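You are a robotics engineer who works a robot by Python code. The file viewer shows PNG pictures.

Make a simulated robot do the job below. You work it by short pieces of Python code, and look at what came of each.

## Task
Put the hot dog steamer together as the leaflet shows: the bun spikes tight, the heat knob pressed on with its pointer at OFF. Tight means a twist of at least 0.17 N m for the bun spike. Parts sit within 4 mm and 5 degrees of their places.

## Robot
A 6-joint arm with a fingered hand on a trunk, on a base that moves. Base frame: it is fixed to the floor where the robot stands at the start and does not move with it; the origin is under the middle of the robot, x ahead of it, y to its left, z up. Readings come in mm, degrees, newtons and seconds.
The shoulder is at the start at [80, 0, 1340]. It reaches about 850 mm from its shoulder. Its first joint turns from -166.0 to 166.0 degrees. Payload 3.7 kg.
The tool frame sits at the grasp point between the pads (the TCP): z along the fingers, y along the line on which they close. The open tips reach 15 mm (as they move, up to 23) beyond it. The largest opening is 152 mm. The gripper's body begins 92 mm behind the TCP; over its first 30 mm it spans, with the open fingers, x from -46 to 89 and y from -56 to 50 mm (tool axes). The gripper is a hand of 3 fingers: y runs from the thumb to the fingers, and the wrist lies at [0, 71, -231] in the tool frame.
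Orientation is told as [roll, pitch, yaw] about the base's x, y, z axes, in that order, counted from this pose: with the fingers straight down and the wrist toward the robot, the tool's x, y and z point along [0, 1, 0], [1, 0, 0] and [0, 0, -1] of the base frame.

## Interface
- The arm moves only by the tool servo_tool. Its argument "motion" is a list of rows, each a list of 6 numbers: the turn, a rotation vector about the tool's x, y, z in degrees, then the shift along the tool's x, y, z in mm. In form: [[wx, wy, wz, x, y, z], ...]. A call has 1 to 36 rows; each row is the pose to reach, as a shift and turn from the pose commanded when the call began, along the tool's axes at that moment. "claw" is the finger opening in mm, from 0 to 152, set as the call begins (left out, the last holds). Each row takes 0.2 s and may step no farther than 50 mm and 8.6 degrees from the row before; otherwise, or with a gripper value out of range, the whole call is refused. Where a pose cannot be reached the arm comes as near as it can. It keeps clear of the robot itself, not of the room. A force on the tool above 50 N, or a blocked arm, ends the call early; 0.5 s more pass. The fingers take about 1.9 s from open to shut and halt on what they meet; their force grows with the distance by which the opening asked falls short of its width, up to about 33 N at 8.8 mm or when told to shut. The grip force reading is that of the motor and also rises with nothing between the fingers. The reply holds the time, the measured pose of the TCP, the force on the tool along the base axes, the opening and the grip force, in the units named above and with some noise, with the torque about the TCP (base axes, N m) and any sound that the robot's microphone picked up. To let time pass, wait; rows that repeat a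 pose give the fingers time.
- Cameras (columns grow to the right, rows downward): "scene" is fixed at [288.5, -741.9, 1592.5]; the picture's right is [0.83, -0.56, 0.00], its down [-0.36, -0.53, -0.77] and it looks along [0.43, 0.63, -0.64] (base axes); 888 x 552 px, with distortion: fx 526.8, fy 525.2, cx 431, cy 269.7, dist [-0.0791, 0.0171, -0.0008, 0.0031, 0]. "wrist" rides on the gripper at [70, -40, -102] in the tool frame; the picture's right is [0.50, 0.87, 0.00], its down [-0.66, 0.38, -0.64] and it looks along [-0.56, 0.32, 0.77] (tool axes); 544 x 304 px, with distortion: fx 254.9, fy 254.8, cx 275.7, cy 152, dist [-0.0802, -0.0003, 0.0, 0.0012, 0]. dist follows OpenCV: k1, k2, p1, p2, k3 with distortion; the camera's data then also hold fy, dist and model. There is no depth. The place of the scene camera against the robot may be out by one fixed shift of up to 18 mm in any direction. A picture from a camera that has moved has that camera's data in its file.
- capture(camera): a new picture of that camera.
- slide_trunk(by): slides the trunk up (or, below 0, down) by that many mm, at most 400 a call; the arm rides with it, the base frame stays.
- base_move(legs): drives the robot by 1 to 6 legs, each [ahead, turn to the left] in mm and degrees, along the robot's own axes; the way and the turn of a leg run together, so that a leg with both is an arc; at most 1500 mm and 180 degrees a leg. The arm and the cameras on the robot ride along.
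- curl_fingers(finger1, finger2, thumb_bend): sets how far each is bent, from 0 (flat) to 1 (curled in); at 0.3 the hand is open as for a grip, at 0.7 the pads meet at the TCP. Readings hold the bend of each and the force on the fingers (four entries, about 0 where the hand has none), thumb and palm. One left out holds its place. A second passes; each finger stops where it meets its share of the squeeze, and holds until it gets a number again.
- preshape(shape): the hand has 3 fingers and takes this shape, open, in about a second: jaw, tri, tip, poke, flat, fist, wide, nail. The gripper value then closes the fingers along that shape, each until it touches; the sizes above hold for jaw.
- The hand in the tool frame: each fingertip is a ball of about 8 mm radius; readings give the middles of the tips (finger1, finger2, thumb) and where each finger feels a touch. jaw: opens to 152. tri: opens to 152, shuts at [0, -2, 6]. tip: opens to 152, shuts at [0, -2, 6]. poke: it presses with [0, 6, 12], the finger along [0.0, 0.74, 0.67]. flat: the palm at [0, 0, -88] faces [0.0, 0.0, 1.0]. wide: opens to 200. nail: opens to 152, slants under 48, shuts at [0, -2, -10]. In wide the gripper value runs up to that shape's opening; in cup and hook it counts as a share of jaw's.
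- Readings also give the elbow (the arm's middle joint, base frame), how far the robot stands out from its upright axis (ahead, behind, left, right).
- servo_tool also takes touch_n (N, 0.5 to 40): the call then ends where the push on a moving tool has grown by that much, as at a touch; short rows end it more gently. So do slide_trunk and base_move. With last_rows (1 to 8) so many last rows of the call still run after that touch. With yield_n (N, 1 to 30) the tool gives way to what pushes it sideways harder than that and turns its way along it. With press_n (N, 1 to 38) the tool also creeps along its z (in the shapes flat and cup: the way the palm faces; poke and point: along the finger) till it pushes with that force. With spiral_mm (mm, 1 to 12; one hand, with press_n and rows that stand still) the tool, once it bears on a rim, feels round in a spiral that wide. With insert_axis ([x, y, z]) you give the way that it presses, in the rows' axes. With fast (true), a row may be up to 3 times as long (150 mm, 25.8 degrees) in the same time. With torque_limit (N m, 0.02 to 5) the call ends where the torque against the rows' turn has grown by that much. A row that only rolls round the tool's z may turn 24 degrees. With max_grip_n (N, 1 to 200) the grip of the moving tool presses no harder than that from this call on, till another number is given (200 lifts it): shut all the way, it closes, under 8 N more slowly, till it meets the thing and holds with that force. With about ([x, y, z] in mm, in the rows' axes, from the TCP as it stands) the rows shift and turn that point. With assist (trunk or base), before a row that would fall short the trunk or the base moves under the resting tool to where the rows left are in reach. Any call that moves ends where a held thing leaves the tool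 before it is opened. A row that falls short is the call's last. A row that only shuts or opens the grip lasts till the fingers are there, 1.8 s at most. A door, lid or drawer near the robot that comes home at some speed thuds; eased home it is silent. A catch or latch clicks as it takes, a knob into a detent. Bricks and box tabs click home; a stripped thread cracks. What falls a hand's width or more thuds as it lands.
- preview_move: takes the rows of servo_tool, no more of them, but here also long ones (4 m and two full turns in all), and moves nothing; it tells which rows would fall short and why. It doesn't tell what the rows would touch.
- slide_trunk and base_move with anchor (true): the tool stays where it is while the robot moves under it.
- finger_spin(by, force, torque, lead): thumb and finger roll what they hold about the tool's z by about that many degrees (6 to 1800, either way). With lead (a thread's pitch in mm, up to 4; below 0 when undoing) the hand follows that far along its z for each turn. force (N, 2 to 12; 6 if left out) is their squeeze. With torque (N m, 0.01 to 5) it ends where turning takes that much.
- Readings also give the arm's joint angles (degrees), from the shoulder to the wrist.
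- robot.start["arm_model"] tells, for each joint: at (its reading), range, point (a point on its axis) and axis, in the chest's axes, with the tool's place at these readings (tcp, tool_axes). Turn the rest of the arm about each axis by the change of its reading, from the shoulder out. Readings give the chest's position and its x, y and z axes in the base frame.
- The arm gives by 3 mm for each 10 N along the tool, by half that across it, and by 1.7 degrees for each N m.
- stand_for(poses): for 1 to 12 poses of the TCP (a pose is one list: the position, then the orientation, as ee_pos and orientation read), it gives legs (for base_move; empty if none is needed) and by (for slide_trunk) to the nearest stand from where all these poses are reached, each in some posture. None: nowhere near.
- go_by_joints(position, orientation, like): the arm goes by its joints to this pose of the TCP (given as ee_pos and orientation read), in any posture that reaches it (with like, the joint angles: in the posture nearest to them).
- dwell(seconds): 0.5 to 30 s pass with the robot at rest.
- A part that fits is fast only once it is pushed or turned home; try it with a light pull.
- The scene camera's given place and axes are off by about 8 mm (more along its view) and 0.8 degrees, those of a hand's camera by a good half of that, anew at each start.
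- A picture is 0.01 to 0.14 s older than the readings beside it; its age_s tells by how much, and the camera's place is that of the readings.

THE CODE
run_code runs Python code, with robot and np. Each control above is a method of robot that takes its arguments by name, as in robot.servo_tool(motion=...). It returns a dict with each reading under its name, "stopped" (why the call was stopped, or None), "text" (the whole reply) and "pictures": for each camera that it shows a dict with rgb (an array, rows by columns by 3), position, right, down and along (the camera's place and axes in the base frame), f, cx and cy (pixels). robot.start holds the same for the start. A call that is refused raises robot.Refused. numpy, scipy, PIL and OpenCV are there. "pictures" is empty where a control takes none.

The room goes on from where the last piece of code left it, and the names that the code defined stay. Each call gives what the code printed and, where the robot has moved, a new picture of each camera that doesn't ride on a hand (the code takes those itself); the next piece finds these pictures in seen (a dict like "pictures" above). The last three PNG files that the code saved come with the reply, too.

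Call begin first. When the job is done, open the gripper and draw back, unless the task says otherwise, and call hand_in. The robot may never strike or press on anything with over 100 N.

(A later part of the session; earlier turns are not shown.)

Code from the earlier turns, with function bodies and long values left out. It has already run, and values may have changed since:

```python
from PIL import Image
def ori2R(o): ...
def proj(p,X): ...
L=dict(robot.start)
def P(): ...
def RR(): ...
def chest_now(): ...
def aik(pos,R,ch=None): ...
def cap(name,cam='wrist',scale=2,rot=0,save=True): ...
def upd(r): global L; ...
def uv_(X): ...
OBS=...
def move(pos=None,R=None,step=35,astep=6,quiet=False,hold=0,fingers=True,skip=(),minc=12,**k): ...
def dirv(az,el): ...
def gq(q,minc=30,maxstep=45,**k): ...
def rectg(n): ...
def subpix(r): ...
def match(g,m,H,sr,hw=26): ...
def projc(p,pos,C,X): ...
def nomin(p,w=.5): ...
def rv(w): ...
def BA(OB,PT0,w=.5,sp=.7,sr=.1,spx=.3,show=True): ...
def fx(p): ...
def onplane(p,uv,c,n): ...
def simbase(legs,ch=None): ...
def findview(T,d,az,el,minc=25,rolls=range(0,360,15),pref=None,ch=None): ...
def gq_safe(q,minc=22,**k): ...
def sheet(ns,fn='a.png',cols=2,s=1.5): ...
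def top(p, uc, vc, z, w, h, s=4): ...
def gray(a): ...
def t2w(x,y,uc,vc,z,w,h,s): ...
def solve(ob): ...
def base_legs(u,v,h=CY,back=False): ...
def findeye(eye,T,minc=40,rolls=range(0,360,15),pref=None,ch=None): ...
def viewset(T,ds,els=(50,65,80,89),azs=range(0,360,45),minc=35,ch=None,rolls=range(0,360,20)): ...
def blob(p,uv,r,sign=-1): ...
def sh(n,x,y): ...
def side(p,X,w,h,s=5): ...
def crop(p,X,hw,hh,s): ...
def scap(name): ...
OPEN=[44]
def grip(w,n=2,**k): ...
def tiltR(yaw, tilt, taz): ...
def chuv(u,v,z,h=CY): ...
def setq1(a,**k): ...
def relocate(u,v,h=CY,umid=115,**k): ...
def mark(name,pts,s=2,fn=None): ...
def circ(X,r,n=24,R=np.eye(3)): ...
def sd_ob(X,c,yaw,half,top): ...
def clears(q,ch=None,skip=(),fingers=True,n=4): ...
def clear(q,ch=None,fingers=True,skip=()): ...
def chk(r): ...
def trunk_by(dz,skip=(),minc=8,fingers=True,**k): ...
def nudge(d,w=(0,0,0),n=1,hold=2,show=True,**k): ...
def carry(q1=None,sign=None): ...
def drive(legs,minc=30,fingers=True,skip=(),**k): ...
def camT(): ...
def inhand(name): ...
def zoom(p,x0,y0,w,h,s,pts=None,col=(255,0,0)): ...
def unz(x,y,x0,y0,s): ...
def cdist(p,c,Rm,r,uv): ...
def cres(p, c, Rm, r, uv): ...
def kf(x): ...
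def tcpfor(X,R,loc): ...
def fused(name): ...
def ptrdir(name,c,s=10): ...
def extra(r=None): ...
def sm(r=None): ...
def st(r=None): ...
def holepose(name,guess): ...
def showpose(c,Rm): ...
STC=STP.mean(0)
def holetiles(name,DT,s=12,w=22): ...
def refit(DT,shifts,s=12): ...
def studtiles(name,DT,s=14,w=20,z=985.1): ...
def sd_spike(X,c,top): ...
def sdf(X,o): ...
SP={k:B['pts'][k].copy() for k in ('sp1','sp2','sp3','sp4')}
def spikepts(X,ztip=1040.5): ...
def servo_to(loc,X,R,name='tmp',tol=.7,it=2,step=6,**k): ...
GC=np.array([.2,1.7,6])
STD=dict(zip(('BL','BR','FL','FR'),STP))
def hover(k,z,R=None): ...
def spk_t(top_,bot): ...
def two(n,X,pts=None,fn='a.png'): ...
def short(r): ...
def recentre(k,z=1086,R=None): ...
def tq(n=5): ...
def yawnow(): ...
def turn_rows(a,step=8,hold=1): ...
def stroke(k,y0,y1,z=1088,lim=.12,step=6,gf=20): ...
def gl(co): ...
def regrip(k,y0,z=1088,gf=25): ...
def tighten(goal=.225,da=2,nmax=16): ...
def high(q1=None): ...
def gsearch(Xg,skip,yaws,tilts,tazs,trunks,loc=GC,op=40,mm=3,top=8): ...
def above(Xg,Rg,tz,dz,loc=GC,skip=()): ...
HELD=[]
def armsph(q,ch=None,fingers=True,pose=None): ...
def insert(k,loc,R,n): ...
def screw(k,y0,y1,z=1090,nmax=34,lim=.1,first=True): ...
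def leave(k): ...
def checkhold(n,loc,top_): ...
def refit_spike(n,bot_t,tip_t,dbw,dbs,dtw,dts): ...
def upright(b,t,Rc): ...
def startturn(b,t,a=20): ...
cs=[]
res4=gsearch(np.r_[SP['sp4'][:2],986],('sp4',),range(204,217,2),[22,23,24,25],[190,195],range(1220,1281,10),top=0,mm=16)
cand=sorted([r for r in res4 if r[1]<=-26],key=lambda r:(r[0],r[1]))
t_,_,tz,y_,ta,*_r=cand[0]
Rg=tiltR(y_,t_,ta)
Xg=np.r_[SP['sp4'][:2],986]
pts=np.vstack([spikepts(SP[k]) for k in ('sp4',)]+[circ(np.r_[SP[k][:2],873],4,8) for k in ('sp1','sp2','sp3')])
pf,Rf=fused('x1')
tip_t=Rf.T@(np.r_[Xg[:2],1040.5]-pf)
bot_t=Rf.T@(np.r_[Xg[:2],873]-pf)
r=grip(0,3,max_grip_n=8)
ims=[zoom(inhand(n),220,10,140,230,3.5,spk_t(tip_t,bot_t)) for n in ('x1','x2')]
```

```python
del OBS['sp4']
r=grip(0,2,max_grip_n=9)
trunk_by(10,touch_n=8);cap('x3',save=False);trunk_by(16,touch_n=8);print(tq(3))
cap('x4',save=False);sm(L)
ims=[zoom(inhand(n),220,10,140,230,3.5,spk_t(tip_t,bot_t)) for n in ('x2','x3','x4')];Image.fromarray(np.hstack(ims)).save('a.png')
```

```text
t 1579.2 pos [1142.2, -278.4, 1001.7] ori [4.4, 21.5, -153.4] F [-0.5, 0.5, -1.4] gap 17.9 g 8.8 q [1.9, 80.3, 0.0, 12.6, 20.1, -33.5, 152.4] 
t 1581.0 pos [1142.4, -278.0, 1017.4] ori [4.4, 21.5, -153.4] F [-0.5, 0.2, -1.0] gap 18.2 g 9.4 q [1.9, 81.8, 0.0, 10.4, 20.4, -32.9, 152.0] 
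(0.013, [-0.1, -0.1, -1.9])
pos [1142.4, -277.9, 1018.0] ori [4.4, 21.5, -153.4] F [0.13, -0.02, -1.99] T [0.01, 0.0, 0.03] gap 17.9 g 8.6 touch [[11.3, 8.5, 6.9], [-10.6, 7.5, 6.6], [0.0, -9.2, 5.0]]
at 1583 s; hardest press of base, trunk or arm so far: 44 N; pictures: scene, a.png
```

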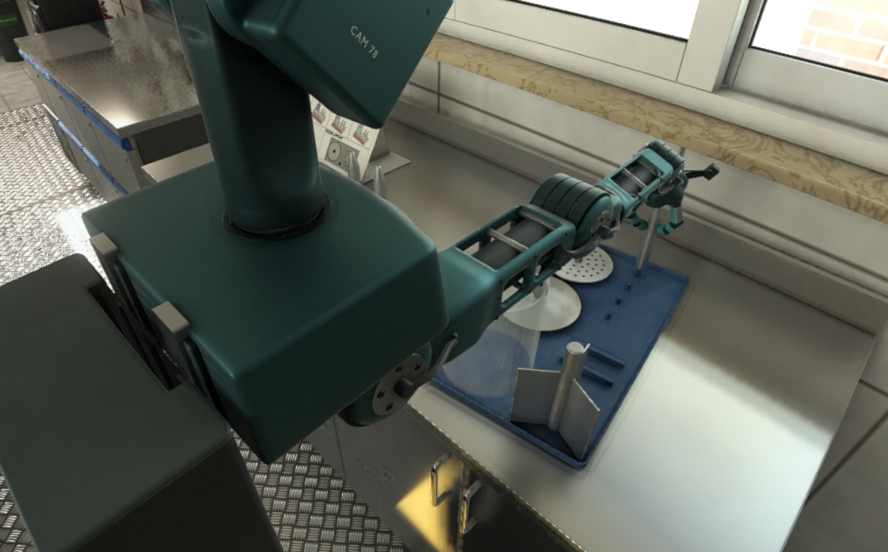

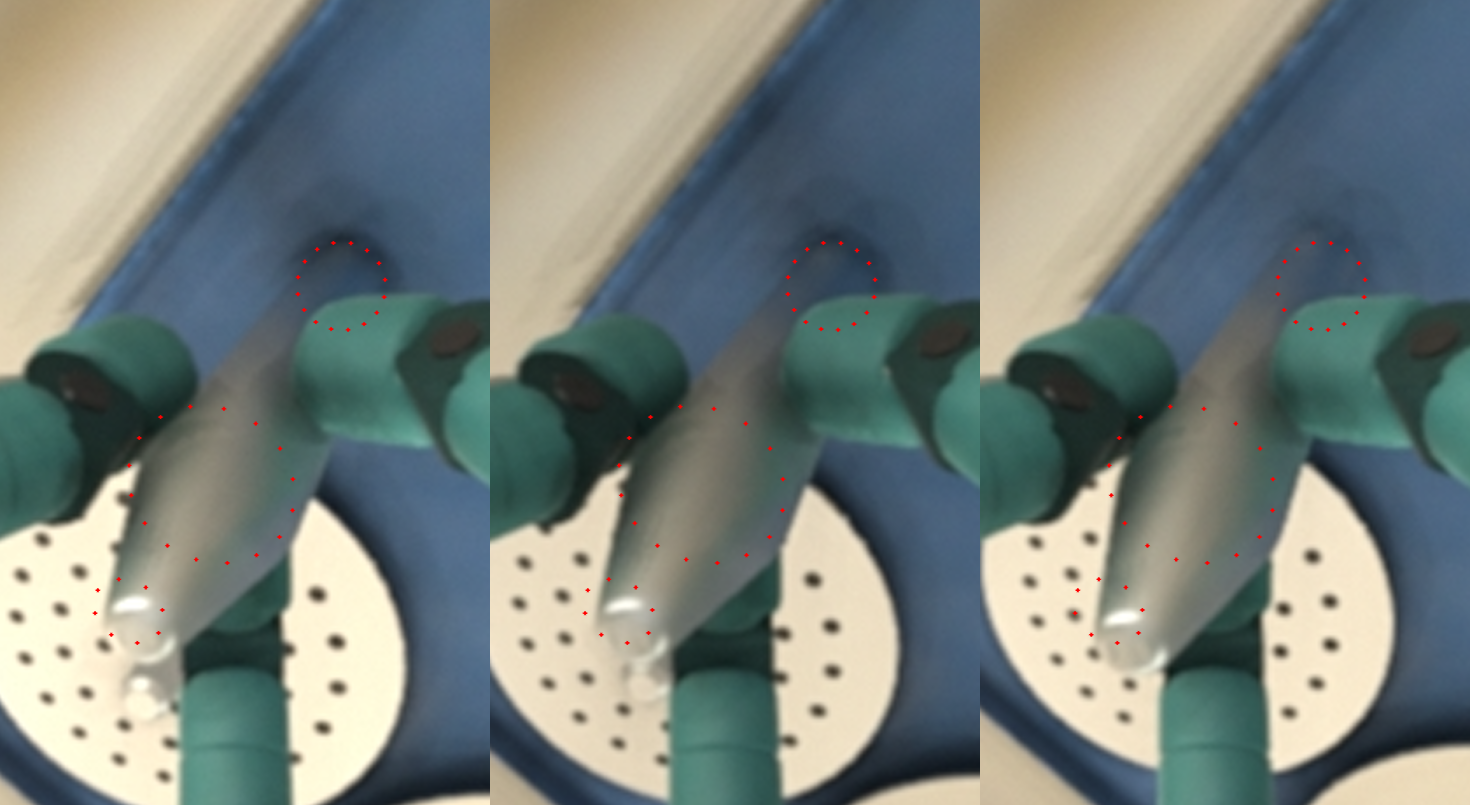

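```python
ax=(bot_t-tip_t)/167.5
HELD[:]=[(bot_t-ax*s_,12) for s_ in (12,30,50,70,90)]+[([0,10,107],14)]
grip(0,2,max_grip_n=10)
trunk_by(1475-chest_now()[2]);cap('x5',save=False);high();cap('x6',save=False);print(tq(2))
setq1(-35);relocate(20,-150);st();cap('x7',save=False)
ims=[zoom(inhand(n),220,10,140,230,3.5,spk_t(tip_t,bot_t)) for n in ('x5','x6','x7')];Image.fromarray(np.hstack(ims)).save('b.png')
```

```text
t 1586.9 pos [1141.6, -279.1, 1246.6] ori [4.4, 21.3, -153.4] F [-0.4, -0.2, -2.2] gap 18.4 g 10.4 q [1.9, 82.1, 0.0, 9.8, 20.7, -32.6, 151.8] 
t 1590.1 pos [971.3, -296.4, 1301.6] ori [0.2, 0.2, -135.8] F [0.6, 0.3, -0.7] gap 18.4 g 10.0 q [1.9, 65.0, 0.0, 73.3, 21.4, -102.2, 157.6] 
(0.0, [0.2, 0.2, -2.0])
t 1593.0 pos [771.7, 18.0, 1302.5] ori [-0.3, -0.2, -99.0] F [0.3, 2.0, -0.9] gap 18.4 g 9.3 q [-35.1, 65.5, 0.0, 72.5, 21.6, -102.5, 157.9] 
   base [ 116.2 -509.3 1471.5] 12.2 clear (56, 'held', 'iBR') gap 18.4 10.1
   base [  19.7 -147.5 1471.6] 10.1 clear (51, 'held', 'iBR') gap 18.4 10.2
t 1604.5 pos [508.8, 315.5, 1301.5] ori [0.0, 0.0, -101.2] F [-0.6, -0.2, -1.6] gap 18.4 g 10.2 q [-35.0, 65.4, 0.0, 72.5, 21.4, -102.2, 157.7]
at 1604 s; hardest press of base, trunk or arm so far: 44 N; pictures: scene, b.png
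```

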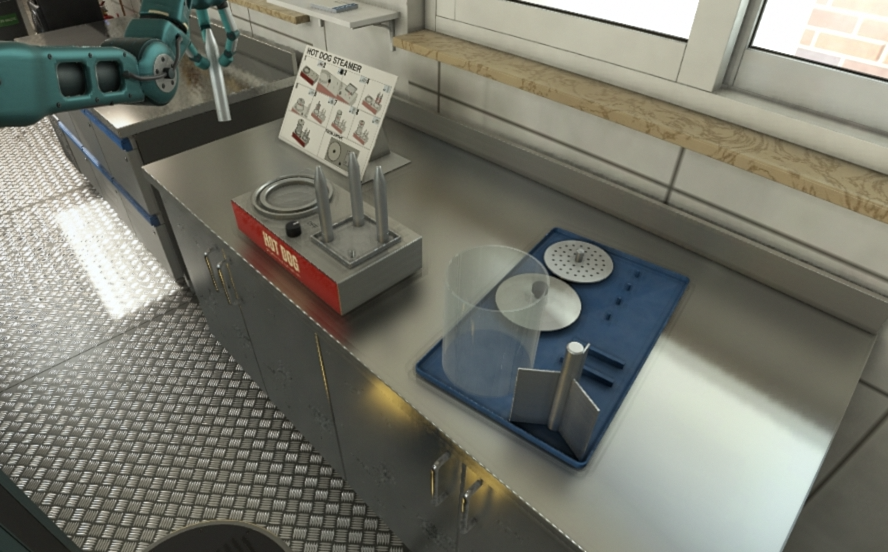

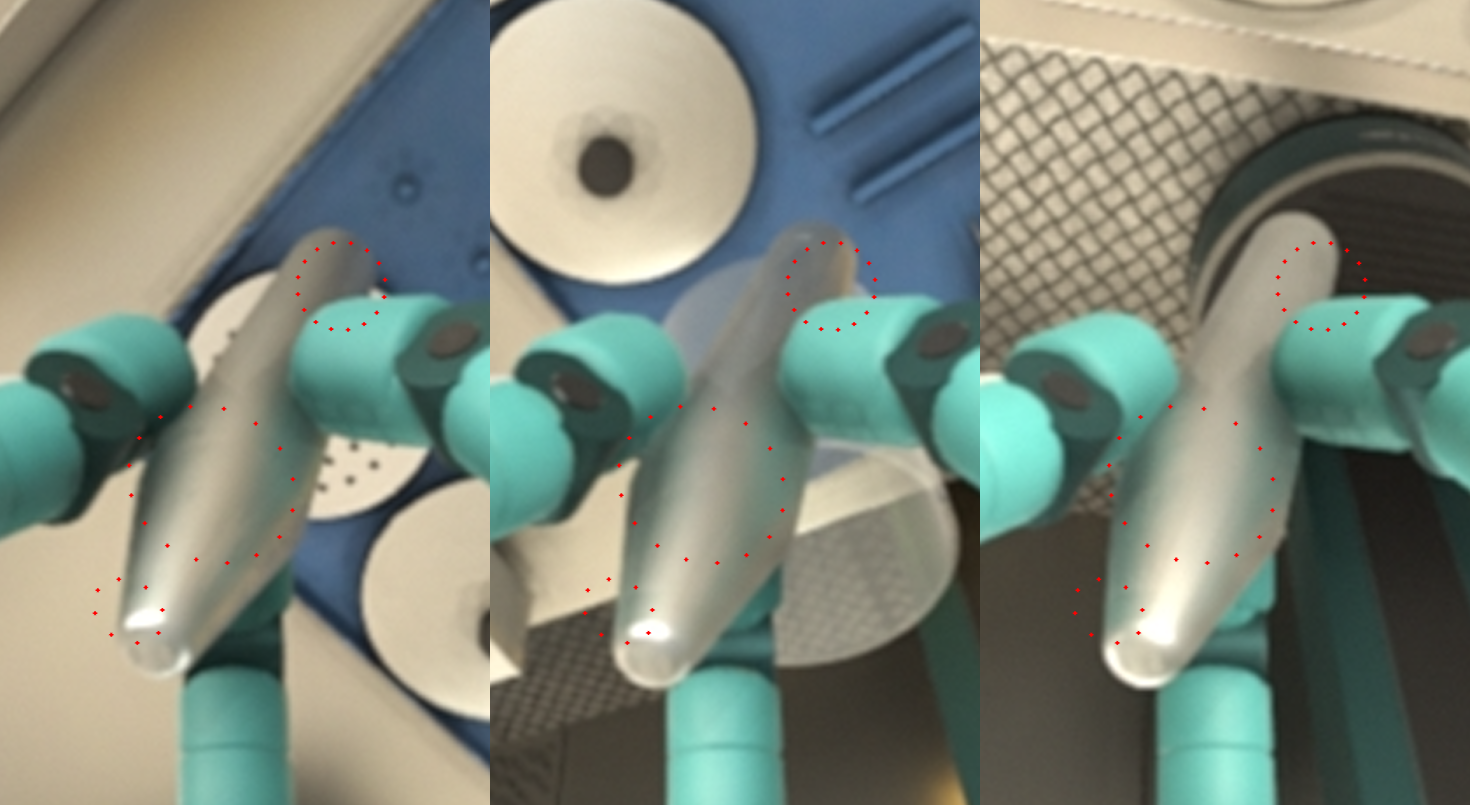

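```python
b4=np.array([-3.5,32,114.5]);t4=np.array([2,-11.5,-46.5])
c=chest_now();ax=(b4-t4)/np.linalg.norm(b4-t4);HELD[:]=[(b4-ax*s_,12) for s_ in (12,30,50,70,90)]
for y in range(205,281,10):
    Rr=upright(b4,t4,ori2R([0,0,y]));OPEN[0]=34
    o=[(round(m),np.round(q),clears(q,c,('studs',),n=5)[1:]) for m,q in aik(tcpfor(np.r_[STD['FR'][:2],970],Rr,b4),Rr,c) if q[6]>0 and q[3]>8][:1]
    print(y,o)
HELD0=list(HELD);HELD[:]=[]
for y in range(205,281,5):
    Rr=ori2R([0,0,y]);OPEN[0]=34
    o=[(round(m),clears(q,c,('studs',),n=3)) for m,q in aik(tcpfor(np.r_[STD['FR'][:2],1084],Rr,GC),Rr,c) if q[6]>0 and q[3]>8][:1]
    print(y,o)
HELD[:]=HELD0
checkhold('x8',b4,t4)
```

```text
205 [(1, array([ -5.,  21.,   0., 105.,   7., -72., 171.]), [(26, 'finger', 'iBR'), (37, 'finger', 'iFL'), (61, 'finger', 'iBL'), (98, 'held', 'counter')])]
215 [(12, array([ -2.,  22.,   0., 104.,  18., -73., 160.]), [(30, 'finger', 'iBR'), (44, 'finger', 'iFL'), (57, 'finger', 'iBL'), (98, 'held', 'counter')])]
225 [(23, array([  1.,  23.,   0., 102.,  28., -77., 149.]), [(35, 'finger', 'iBR'), (44, 'finger', 'iFL'), (55, 'finger', 'iBL'), (98, 'held', 'counter')])]
235 [(32, array([  3.,  25.,   0.,  98.,  37., -81., 140.]), [(38, 'finger', 'iFL'), (41, 'finger', 'iBR'), (54, 'finger', 'iBL'), (98, 'held', 'counter')])]
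245 [(29, array([  5.,  28.,   0.,  93.,  45., -86., 131.]), [(32, 'finger', 'iFL'), (48, 'finger', 'iBR'), (56, 'finger', 'iBL'), (98, 'held', 'counter')])]
255 [(23, array([  7.,  31.,   0.,  88.,  50., -92., 122.]), [(27, 'finger', 'iFL'), (45, 'finger', 'iBR'), (59, 'finger', 'iBL'), (98, 'held', 'counter')])]
265 [(18, array([  7.,  35.,   0.,  81.,  55., -97., 114.]), [(24, 'finger', 'iFL'), (38, 'finger', 'iBR'), (63, 'finger', 'iBL'), (98, 'held', 'counter')])]
275 [(12, array([   8.,   39.,    0.,   73.,   57., -103.,  106.]), [(22, 'finger', 'iFL'), (31, 'finger', 'iBR'), (68, 'finger', 'iBL'), (98, 'held', 'counter')])]
205 [(0, [(13, 'finger', 'iBR'), (36, 'finger', 'iFL'), (52, 'finger', 'iBL')])]
210 [(5, [(17, 'finger', 'iBR'), (39, 'finger', 'iFL'), (48, 'finger', 'iBL')])]
215 [(9, [(22, 'finger', 'iBR'), (42, 'finger', 'iFL'), (45, 'finger', 'iBL')])]
220 [(14, [(27, 'finger', 'iBR'), (43, 'finger', 'iBL'), (46, 'finger', 'iFL')])]
225 [(18, [(31, 'finger', 'iBR'), (41, 'finger', 'iBL'), (43, 'finger', 'iFL')])]
230 [(23, [(34, 'finger', 'iBR'), (39, 'finger', 'iBL'), (39, 'finger', 'iFL')])]
235 [(24, [(36, 'finger', 'iFL'), (38, 'finger', 'iBR'), (39, 'finger', 'iBL')])]
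240 [(23, [(32, 'finger', 'iFL'), (38, 'cam', 'iBR'), (40, 'finger', 'iBL')])]
245 [(21, [(29, 'finger', 'iFL'), (38, 'cam', 'iBR'), (41, 'finger', 'iBL')])]
250 [(19, [(24, 'finger', 'iFL'), (38, 'cam', 'iBR'), (43, 'finger', 'iBL')])]
255 [(17, [(20, 'finger', 'iFL'), (38, 'cam', 'iBR'), (46, 'finger', 'iBL')])]
260 [(15, [(15, 'finger', 'iFL'), (39, 'finger', 'iBR'), (50, 'finger', 'iBL')])]
265 [(13, [(12, 'finger', 'iFL'), (36, 'finger', 'iBR'), (54, 'finger', 'iBL')])]
270 [(11, [(9, 'finger', 'iFL'), (32, 'finger', 'iBR'), (52, 'cam', 'iBL')])]
275 [(8, [(7, 'finger', 'iFL'), (29, 'finger', 'iBR'), (49, 'cam', 'iBL')])]
280 [(6, [(6, 'finger', 'iFL'), (24, 'finger', 'iBR'), (46, 'cam', 'iBL')])]
bottom [ 498.2  284.9 1186.9] tip [ 512.3  326.6 1347.9]
at 1604 s; hardest press of base, trunk or arm so far: 44 N; pictures: a.png
```

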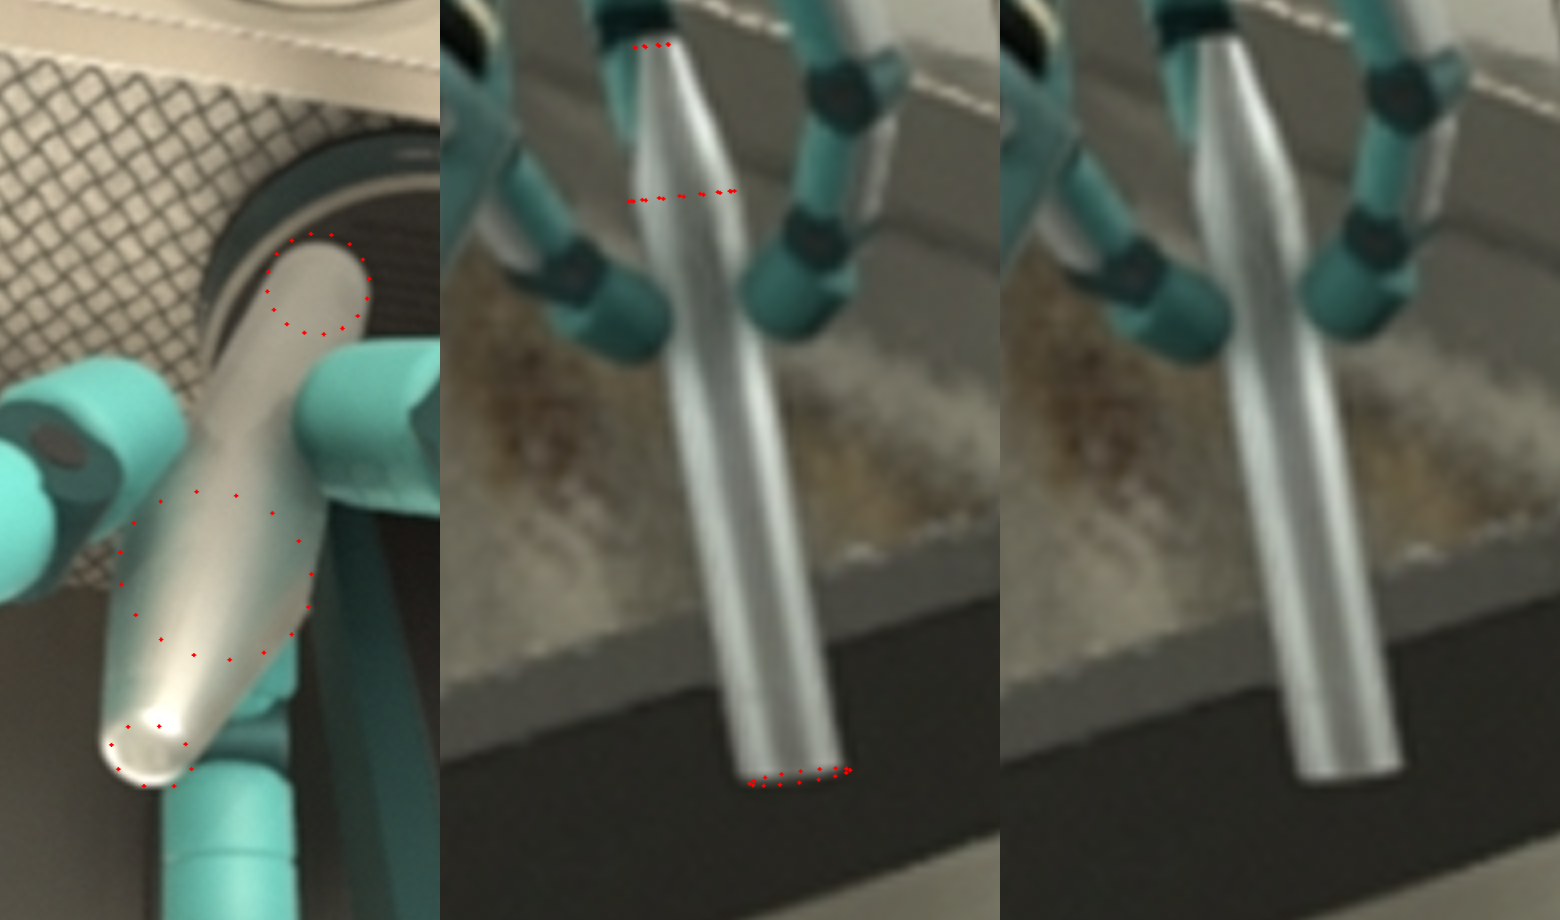

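```python
b4,t4=refit_spike('x8',b4,t4,(-1,7),(-9,-2),(-3,-14),(6,-7));print(b4,t4)
ax=(b4-t4)/np.linalg.norm(b4-t4);HELD[:]=[(b4-ax*s_,12) for s_ in (12,30,50,70,90)]
R4=upright(b4,t4,ori2R([0,0,232]))
setq1(4)
chk(move(tcpfor(np.r_[STD['FR'][:2],1160],R4,b4),R4,step=12,astep=3,quiet=True))
chk(move(tcpfor(np.r_[STD['FR'][:2],1003],R4,b4),R4,step=12,astep=3,hold=3,minc=10))
checkhold('x9',b4,t4)
```

```text
[-1.7 -0.1  0.9] [0.4, 0.2]
[2.2 1.2 0.7] [1.0, 0.2]
len 167.36778950770884 tilt 16.1721877038329 at grip [0.9 2.  6. ]
[ -5.1  32.4 113.6] [  4.  -13.1 -47.2]
t 1606.4 pos [701.7, -27.9, 1300.4] ori [0.0, 0.1, -140.3] F [-0.5, 0.3, -2.0] gap 18.2 g 9.9 q [4.1, 65.2, 0.0, 72.6, 21.5, -102.0, 157.6] 
t 1612.7 pos [617.8, 20.9, 1120.4] ori [3.3, 15.5, -127.5] F [-0.9, 1.1, -2.7] gap 18.5 g 9.8 q [2.5, 26.6, 0.0, 103.5, 33.6, -83.9, 145.2] 
bottom [ 617.9   19.8 1002.2] tip [ 618.2   20.5 1169.5]
at 1613 s; hardest press of base, trunk or arm so far: 44 N; pictures: scene, a.png
```

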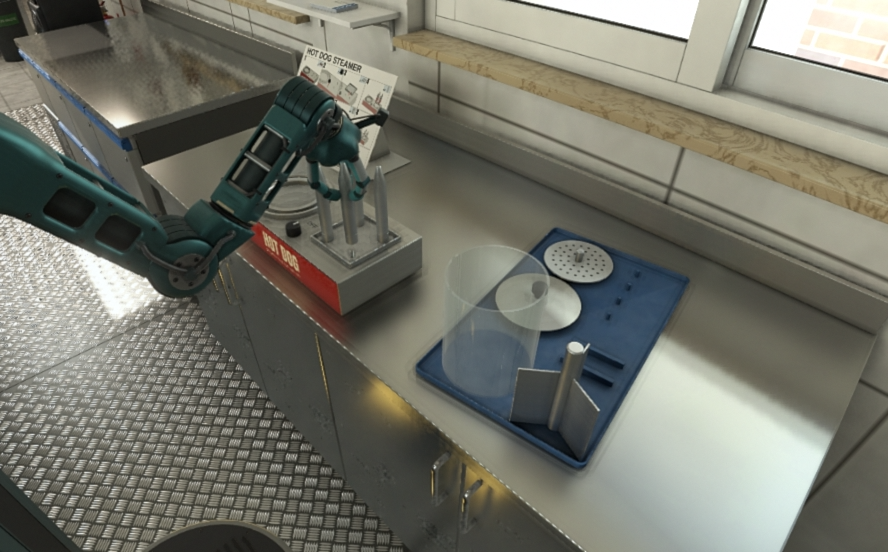

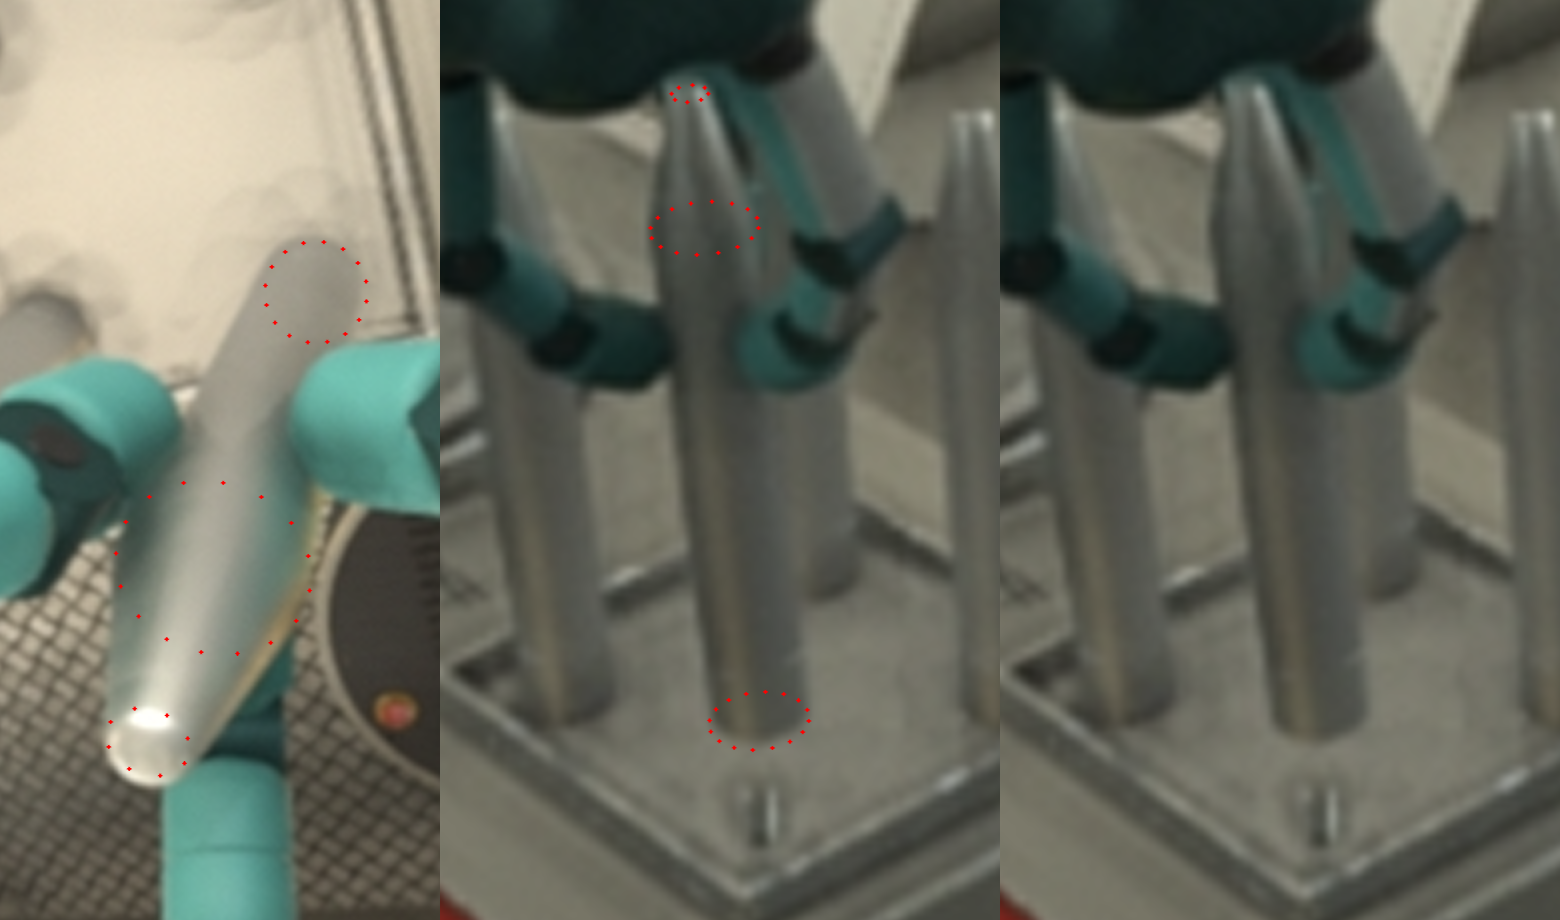

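```python
b4,t4=refit_spike('x9',b4,t4,(-2,-5),(-1,-7),(1,3),(-2,-2));print(b4,t4)
R4=upright(b4,t4,fused('x9')[1])
zf=insert('FR',b4,R4,'y0')
z1=P()[2];axd=(RR().T@np.array([0,0,-1.])).tolist()
r=upd(robot.servo_tool(motion=[[0]*6]*12,press_n=3,insert_axis=axd));sm(r);print(zf+P()[2]-z1)
checkhold('y1',b4,t4)
```

```text
[0.9 0.6 1.1] [0.7, 0.3]
[-0.3 -0.   0.4] [0.6, 0.1]
len 166.62534214109357 tilt 0.3227304553684621 at grip [0.9 1.7 6. ]
[ -4.8  31.1 112.8] [  3.8 -13.  -47.7]
foot [616.9  20.9 991.1] [   3.3   15.5 -127.5]
pos [616.0, 21.9, 1101.7] ori [3.2, 15.4, -127.6] F [-0.9, 0.5, -1.0] T [-0.02, 0.01, 0.01] gap 18.8 g 10.3 touch [[11.6, 7.0, 6.7], [-9.1, 6.2, 6.2], [-0.1, -12.5, 4.3]] ["stopped in row 8: the force on the tool changed by as much as was asked; the commanded pose now lies on the row's line, as far along as the tool got"]
foot z 985.4 [-0.02, -0.31, -1.71]
pos [615.5, 21.4, 1101.9] ori [3.3, 15.5, -127.5] F [-0.01, -0.04, 1.26] T [0.01, 0.01, -0.02] gap 18.8 g 9.9 touch [[11.5, 5.9, 6.0], [-10.6, 6.7, 7.8], [0.1, -11.4, 4.9]] 
985.1024535643244
bottom [616.9  21.1 984.5] tip [ 616.1   21.2 1151.1]
at 1622 s; hardest press of base, trunk or arm so far: 44 N; pictures: scene, a.png
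```

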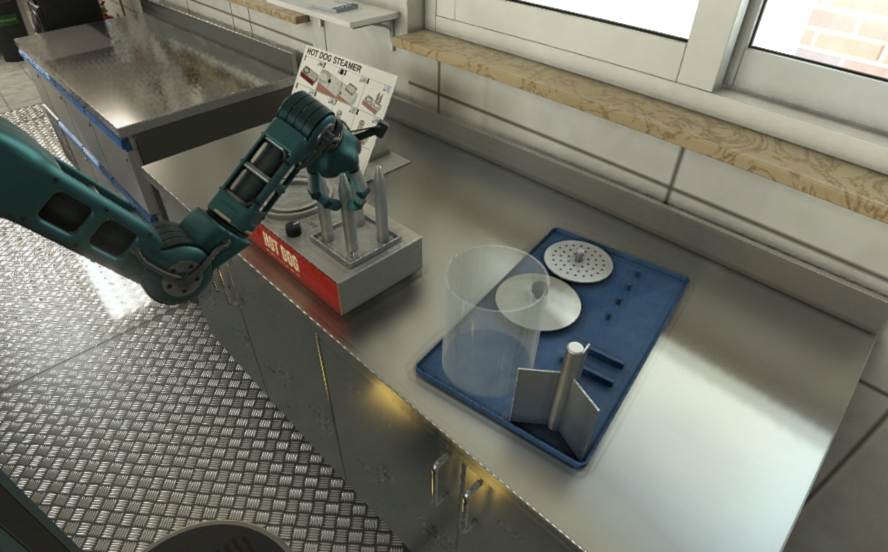

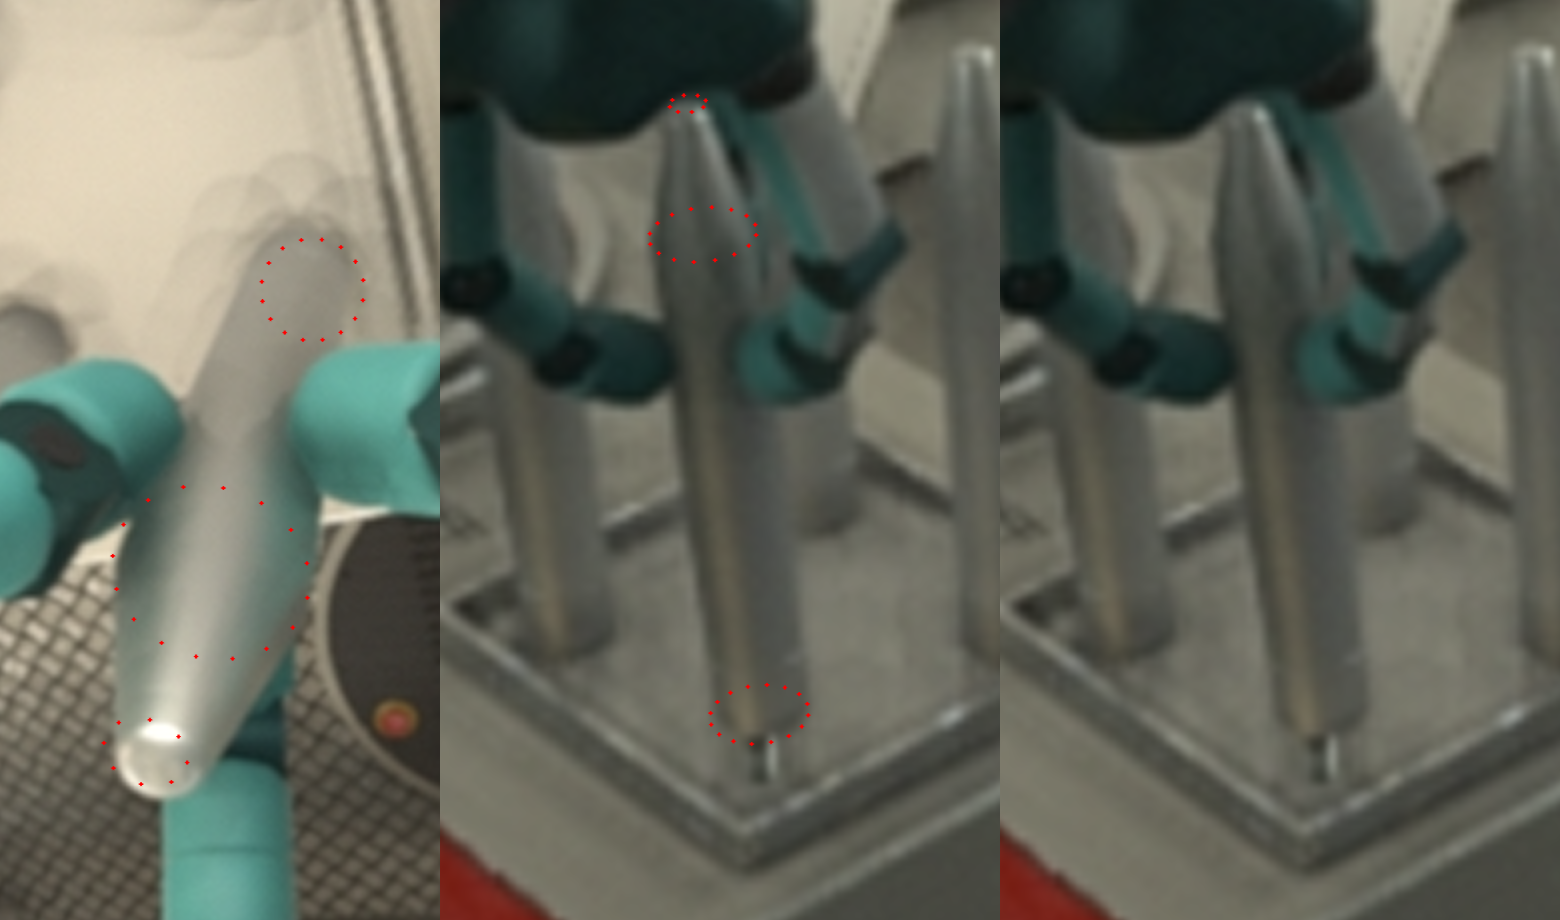

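```python
b4,t4=refit_spike('y1',b4,t4,(-5,-8),(-1,-5),(11,9),(3,3));print(b4,t4)
pf,Rf=fused('y1');print('foot',pf+Rf@b4,STD['FR'])
d=STD['FR'][:2]-(pf+Rf@b4)[:2];print(d)
nudge([0,0,3],hold=1);nudge([d[0],d[1],0],hold=2)
z1=P()[2];axd=(RR().T@np.array([0,0,-1.])).tolist()
r=upd(robot.servo_tool(motion=[[0]*6]*14,press_n=3,insert_axis=axd));sm(r)
checkhold('y2',b4,t4)
```

```text
[ 1.3  1.5 -0.1] [0.8, 0.4]
[-0.3 -1.4  0.3] [1.2, 0.3]
len 167.09227133186434 tilt 1.2631006703625764 at grip [1.4 1.9 6. ]
[ -4.6  29.2 113.4] [  4.4 -11.9 -48.3]
foot [618.2  22.6 984.3] [616.3  21.  985. ]
[-1.9 -1.6]
pos [616.9, 22.1, 1103.5] ori [3.2, 15.3, -127.6] F [-0.3, 0.3, -0.9] T [-0.01, -0.03, -0.01] gap 17.0 g 9.8 touch [[11.9, 6.5, 6.3], [-9.1, 6.9, 7.0], [0.0, -11.1, 4.5]] 
pos [612.0, 20.3, 1103.0] ori [3.2, 15.4, -127.6] F [-0.15, -0.35, -2.01] T [-0.01, -0.01, -0.01] gap 17.0 g 10.0 touch [[11.6, 5.1, 7.6], [-11.0, 7.2, 7.5], [0.3, -11.3, 5.1]] 
pos [614.2, 20.9, 1089.6] ori [3.3, 15.4, -127.5] F [0.32, 0.41, -0.86] T [0.01, -0.01, -0.01] gap 18.0 g 9.9 touch [[10.4, 6.6, 5.8], [-9.9, 5.9, 6.6], [-0.1, -13.3, 4.8]] 
bottom [616.9  21.2 972.3] tip [ 614.8   18.7 1139.4]
at 1627 s; hardest press of base, trunk or arm so far: 44 N; pictures: scene, a.png
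```

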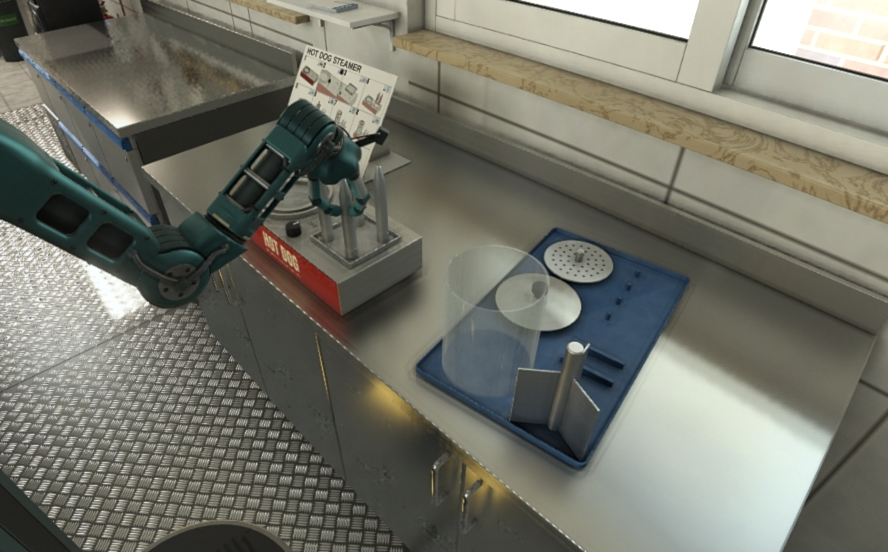

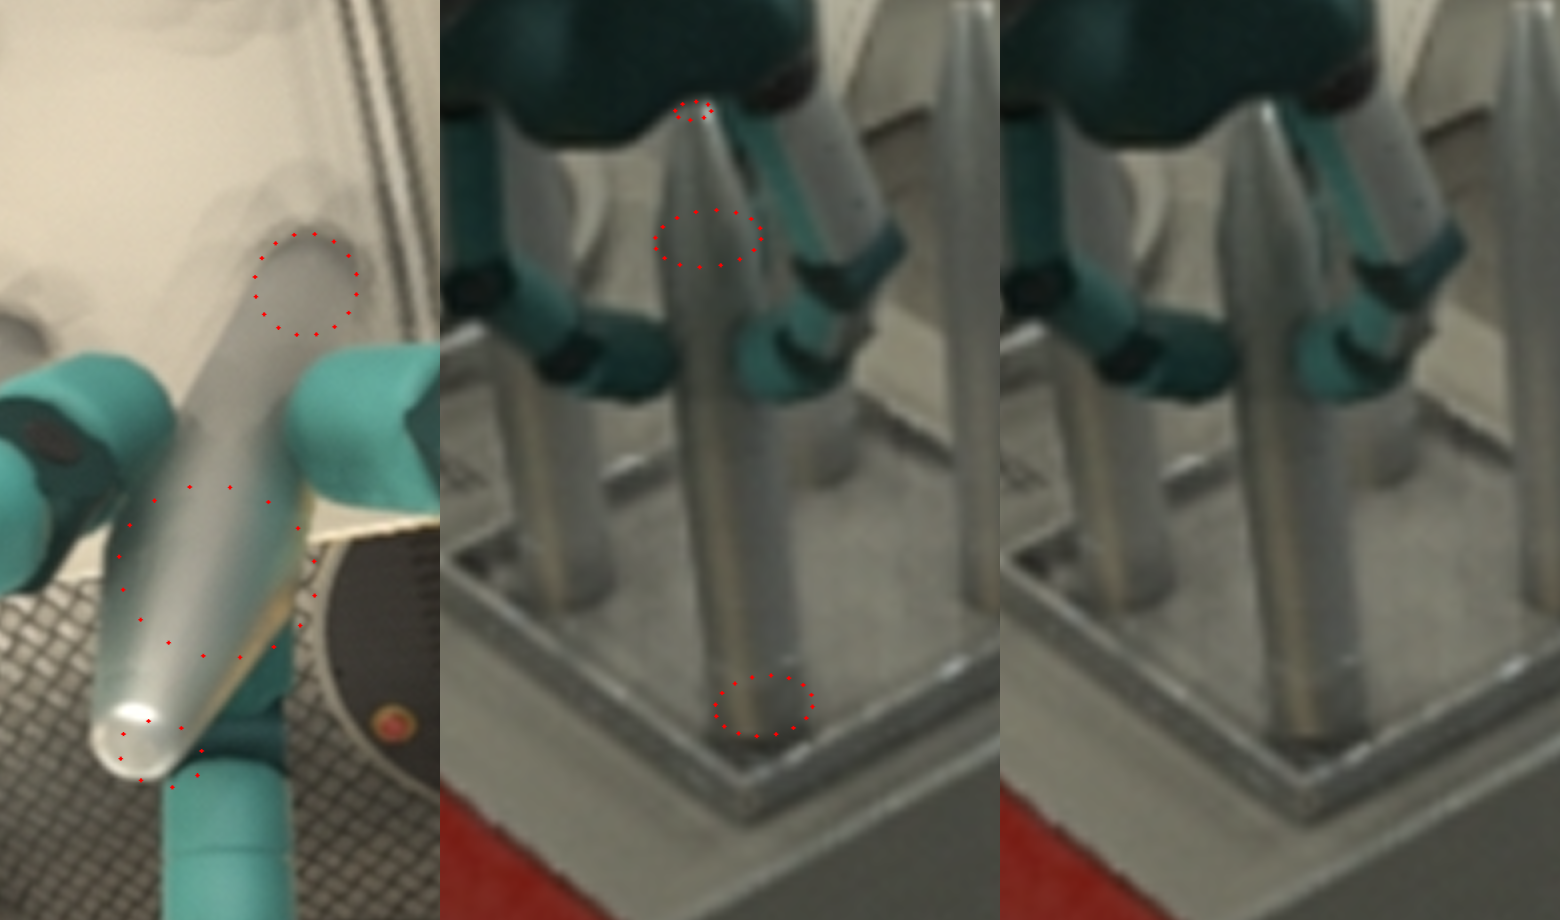

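```python
startturn(b4,t4,15)
s=screw('FR',253,214,first=False)
cap('y3',save=False);scap('y3s');two('y3',STD['FR'],circ(np.r_[STD['FR'][:2],968],12,16),'b.png')
```

```text
pos [614.3, 20.9, 1089.4] ori [3.2, 15.3, -127.5] F [1.81, 2.21, 1.43] T [-0.01, 0.06, -0.01] gap 19.0 g 10.1 touch [[10.4, 5.7, 6.6], [-10.6, 6.4, 6.8], [0.5, -13.0, 4.6]] 
pos [614.2, 21.4, 1089.6] ori [3.1, 15.2, -142.5] F [1.77, 2.93, -0.44] T [-0.04, 0.07, 0.02] gap 18.8 g 9.9 touch [[11.3, 5.7, 6.3], [-9.8, 7.2, 7.0], [0.8, -12.9, 5.4]] 
stopped in row 7: the torque grew by the amount asked; the commanded pose is now the measured one
[(39, 0.03, 2, 15), (79, 0.01, 1, 15), (118, 0.0, 1, 15), (157, 0.04, 2, 15), (196, 0.03, 1, 15), (235, 0.07, 1, 10), (274, 0.01, 2, 15), (314, 0.01, 0, 15), (353, 0.01, 0, 15), (392, 0.01, 2, 15), (431, 0.02, 2, 15), (470, 0.04, 2, 15), (510, 0.02, 3, 15), (549, 0.05, 1, 11), (588, 0.02, 2, 14), (627, 0.04, 1, 10), (666, 0.02, 1, 15), (705, 0.04, 2, 15), (744, 0.02, 2, 12), (784, 0.02, 1, 15), (823, 0.04, 3, 15), (863, 0.0, 3, 15), (902, 0.03, 4, 15), (941, 0.02, 2, 15), (980, 0.04, 1, 15), (1019, 0.02, 1, 10), (1058, -0.01, 2, 16), (1097, 0.03, 1, 15), (1131, 0.07, 2, 15)]
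t 1830.3 pos [617.6, 22.4, 1088.8] ori [0.0, 0.0, -141.1] F [0.5, 1.5, -0.8] gap 18.6 g 14.8 q [-3.4, 32.7, 0.0, 91.0, 16.0, -86.7, 159.1] ['stopped in row 7: the torque grew by the amount asked; the commanded pose is now the measured one']
at 1830 s; hardest press of base, trunk or arm so far: 44 N; pictures: scene, b.png
```

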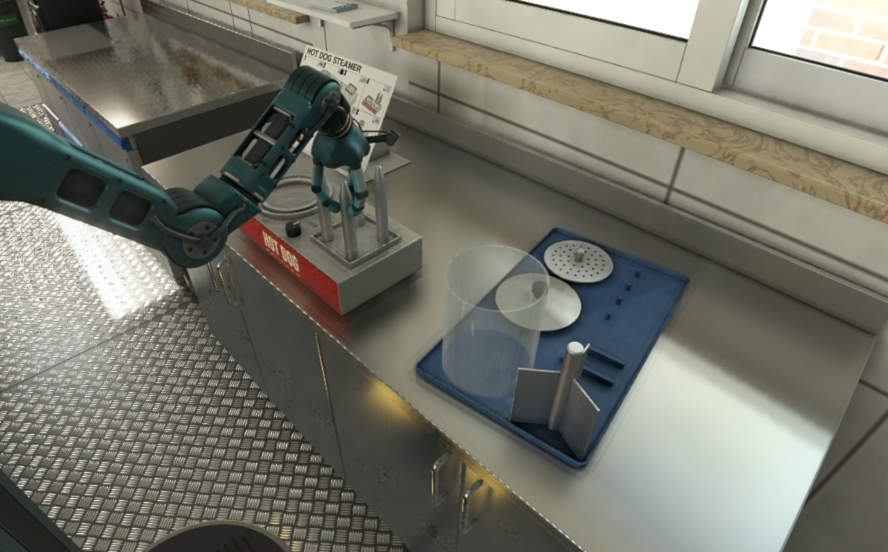

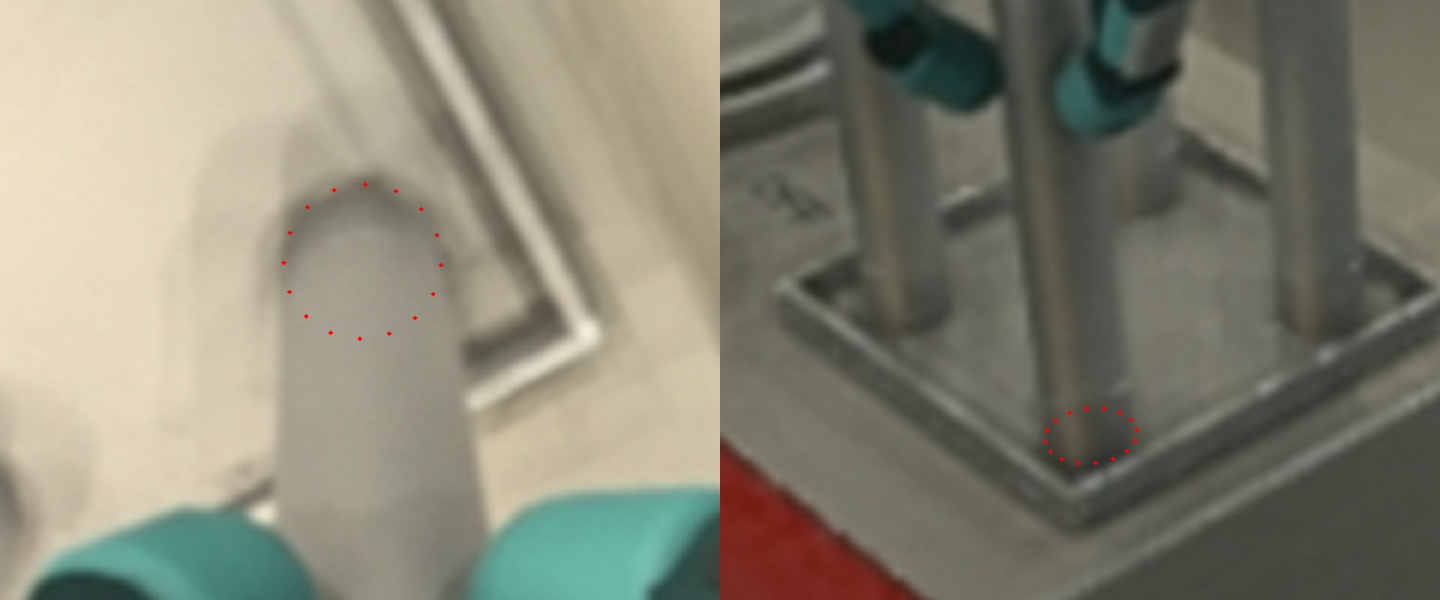

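```python
st()
r=regrip('FR',253,1090);sm(r);print(tq())
tighten(goal=.24,da=3,nmax=12);print(tq(8))
```

```text
t 1830.3 pos [617.6, 22.4, 1088.8] ori [0.0, 0.0, -141.1] F [0.5, 1.5, -0.8] gap 18.6 g 14.8 q [-3.4, 32.7, 0.0, 91.0, 16.0, -86.7, 159.1] ['stopped in row 7: the torque grew by the amount asked; the commanded pose is now the measured one']
pos [617.7, 23.5, 1089.9] ori [0.0, -0.2, -107.2] F [-0.9, 0.63, 0.11] T [-0.01, 0.0, -0.01] gap 19.1 g 17.6 touch [[10.1, 6.2, 5.4], [-10.9, 7.4, 5.6], [0.5, -11.1, 6.8]] 
(-0.016, [-1.3, 0.1, 0.1])
250.2 (0.125, [-2.6, 0.9, -2.1]) 25.1 [20.7, 23.2, 0.1, 0.0, 21.0, 0.1] []
247.3 (0.122, [-2.9, 0.6, -2.2]) 25.4 [20.8, 24.0, 0.1, 0.1, 20.9, 0.1] []
244.3 (0.168, [-2.7, 0.4, -2.4]) 24.6 [21.3, 24.1, 0.0, 0.0, 20.9, 0.0] []
241.3 (0.158, [-1.8, -1.0, -2.7]) 25.4 [21.9, 24.3, 0.0, 0.1, 20.6, 0.0] []
238.6 (0.188, [-1.8, -0.5, -3.0]) 24.9 [21.6, 24.7, 0.0, 0.1, 20.8, 0.1] []
235.3 (0.218, [-3.5, 0.1, -0.1]) 25.2 [21.1, 25.1, 0.1, 0.1, 21.3, 0.0] []
232.5 (0.208, [-3.5, 0.5, -0.1]) 25.2 [21.0, 25.1, 0.0, 0.1, 21.7, 0.0] []
229.3 (0.245, [-3.5, 0.3, 0.1]) 25.5 [20.9, 25.1, 0.0, 0.0, 21.1, 0.0] []
(0.252, [-3.4, 0.1, -0.1])
at 1869 s; hardest press of base, trunk or arm so far: 44 N; pictures: scene
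```

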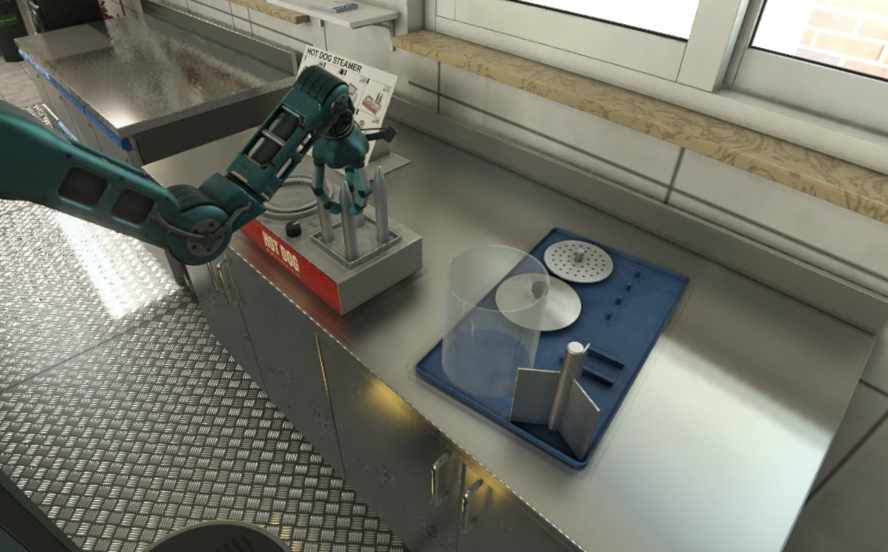

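```python
leave('FR')
p=fx('doneFR');u,v=proj(p,np.r_[STC[:2],1050]);Image.fromarray(zoom(p,int(u-80),int(v-70),160,140,6,np.vstack([spikepts(STD[k],1135.5) for k in STD]))).save('a.png')
import os;print([f for f in os.listdir('.') if f.endswith('.png')])
sheet(['l1','l2','l3','l4','l5','m0'],'b.png',cols=2,s=1.5)
```

```text
pos [617.4, 21.3, 1185.3] ori [0.1, 0.0, -130.9] F [-0.3, -0.2, -0.1] T [0.0, 0.01, -0.03] gap 37.2 g 0.1 touch None 
pos [617.8, 20.3, 1245.5] ori [0.2, 0.0, -130.9] F [-0.2, -0.7, -0.4] T [0.02, -0.01, -0.03] gap 37.2 g 0.0 touch None 
t 1876.7 pos [686.7, 33.5, 1302.5] ori [0.1, -0.1, -134.1] F [0.2, -0.3, 0.5] gap 37.3 g 0.0 q [-2.2, 65.3, 0.0, 72.8, 21.2, -102.4, 157.7] 
t 1878.4 pos [509.0, 315.6, 1302.3] ori [0.0, -0.3, -101.5] F [0.5, -0.4, -0.4] gap 37.3 g 0.0 q [-35.1, 65.4, 0.0, 72.5, 21.1, -102.3, 157.9] 
['k1.png', 'l1.png', 'k6.png', 'k8.png', 's0.png', 'r1.png', 't0.png', 'l2.png', 'k14.png', 'k0.png', 'a.png', 'l3.png', 'd7.png', 'v1.png', 'c.png', 'd2.png', 'w.png', 'v2.png', 'd0.png', 'k17.png', 'v3.png', 'd8.png', 'l4.png', 'k9.png', 'k16.png', 'r2.png', 'd9.png', 'l5.png', 'k5.png', 'd1.png', 'g1.png', 'x.png', 'k2.png', 'b.png']
at 1878 s; hardest press of base, trunk or arm so far: 44 N; pictures: scene, a.png, b.png
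```

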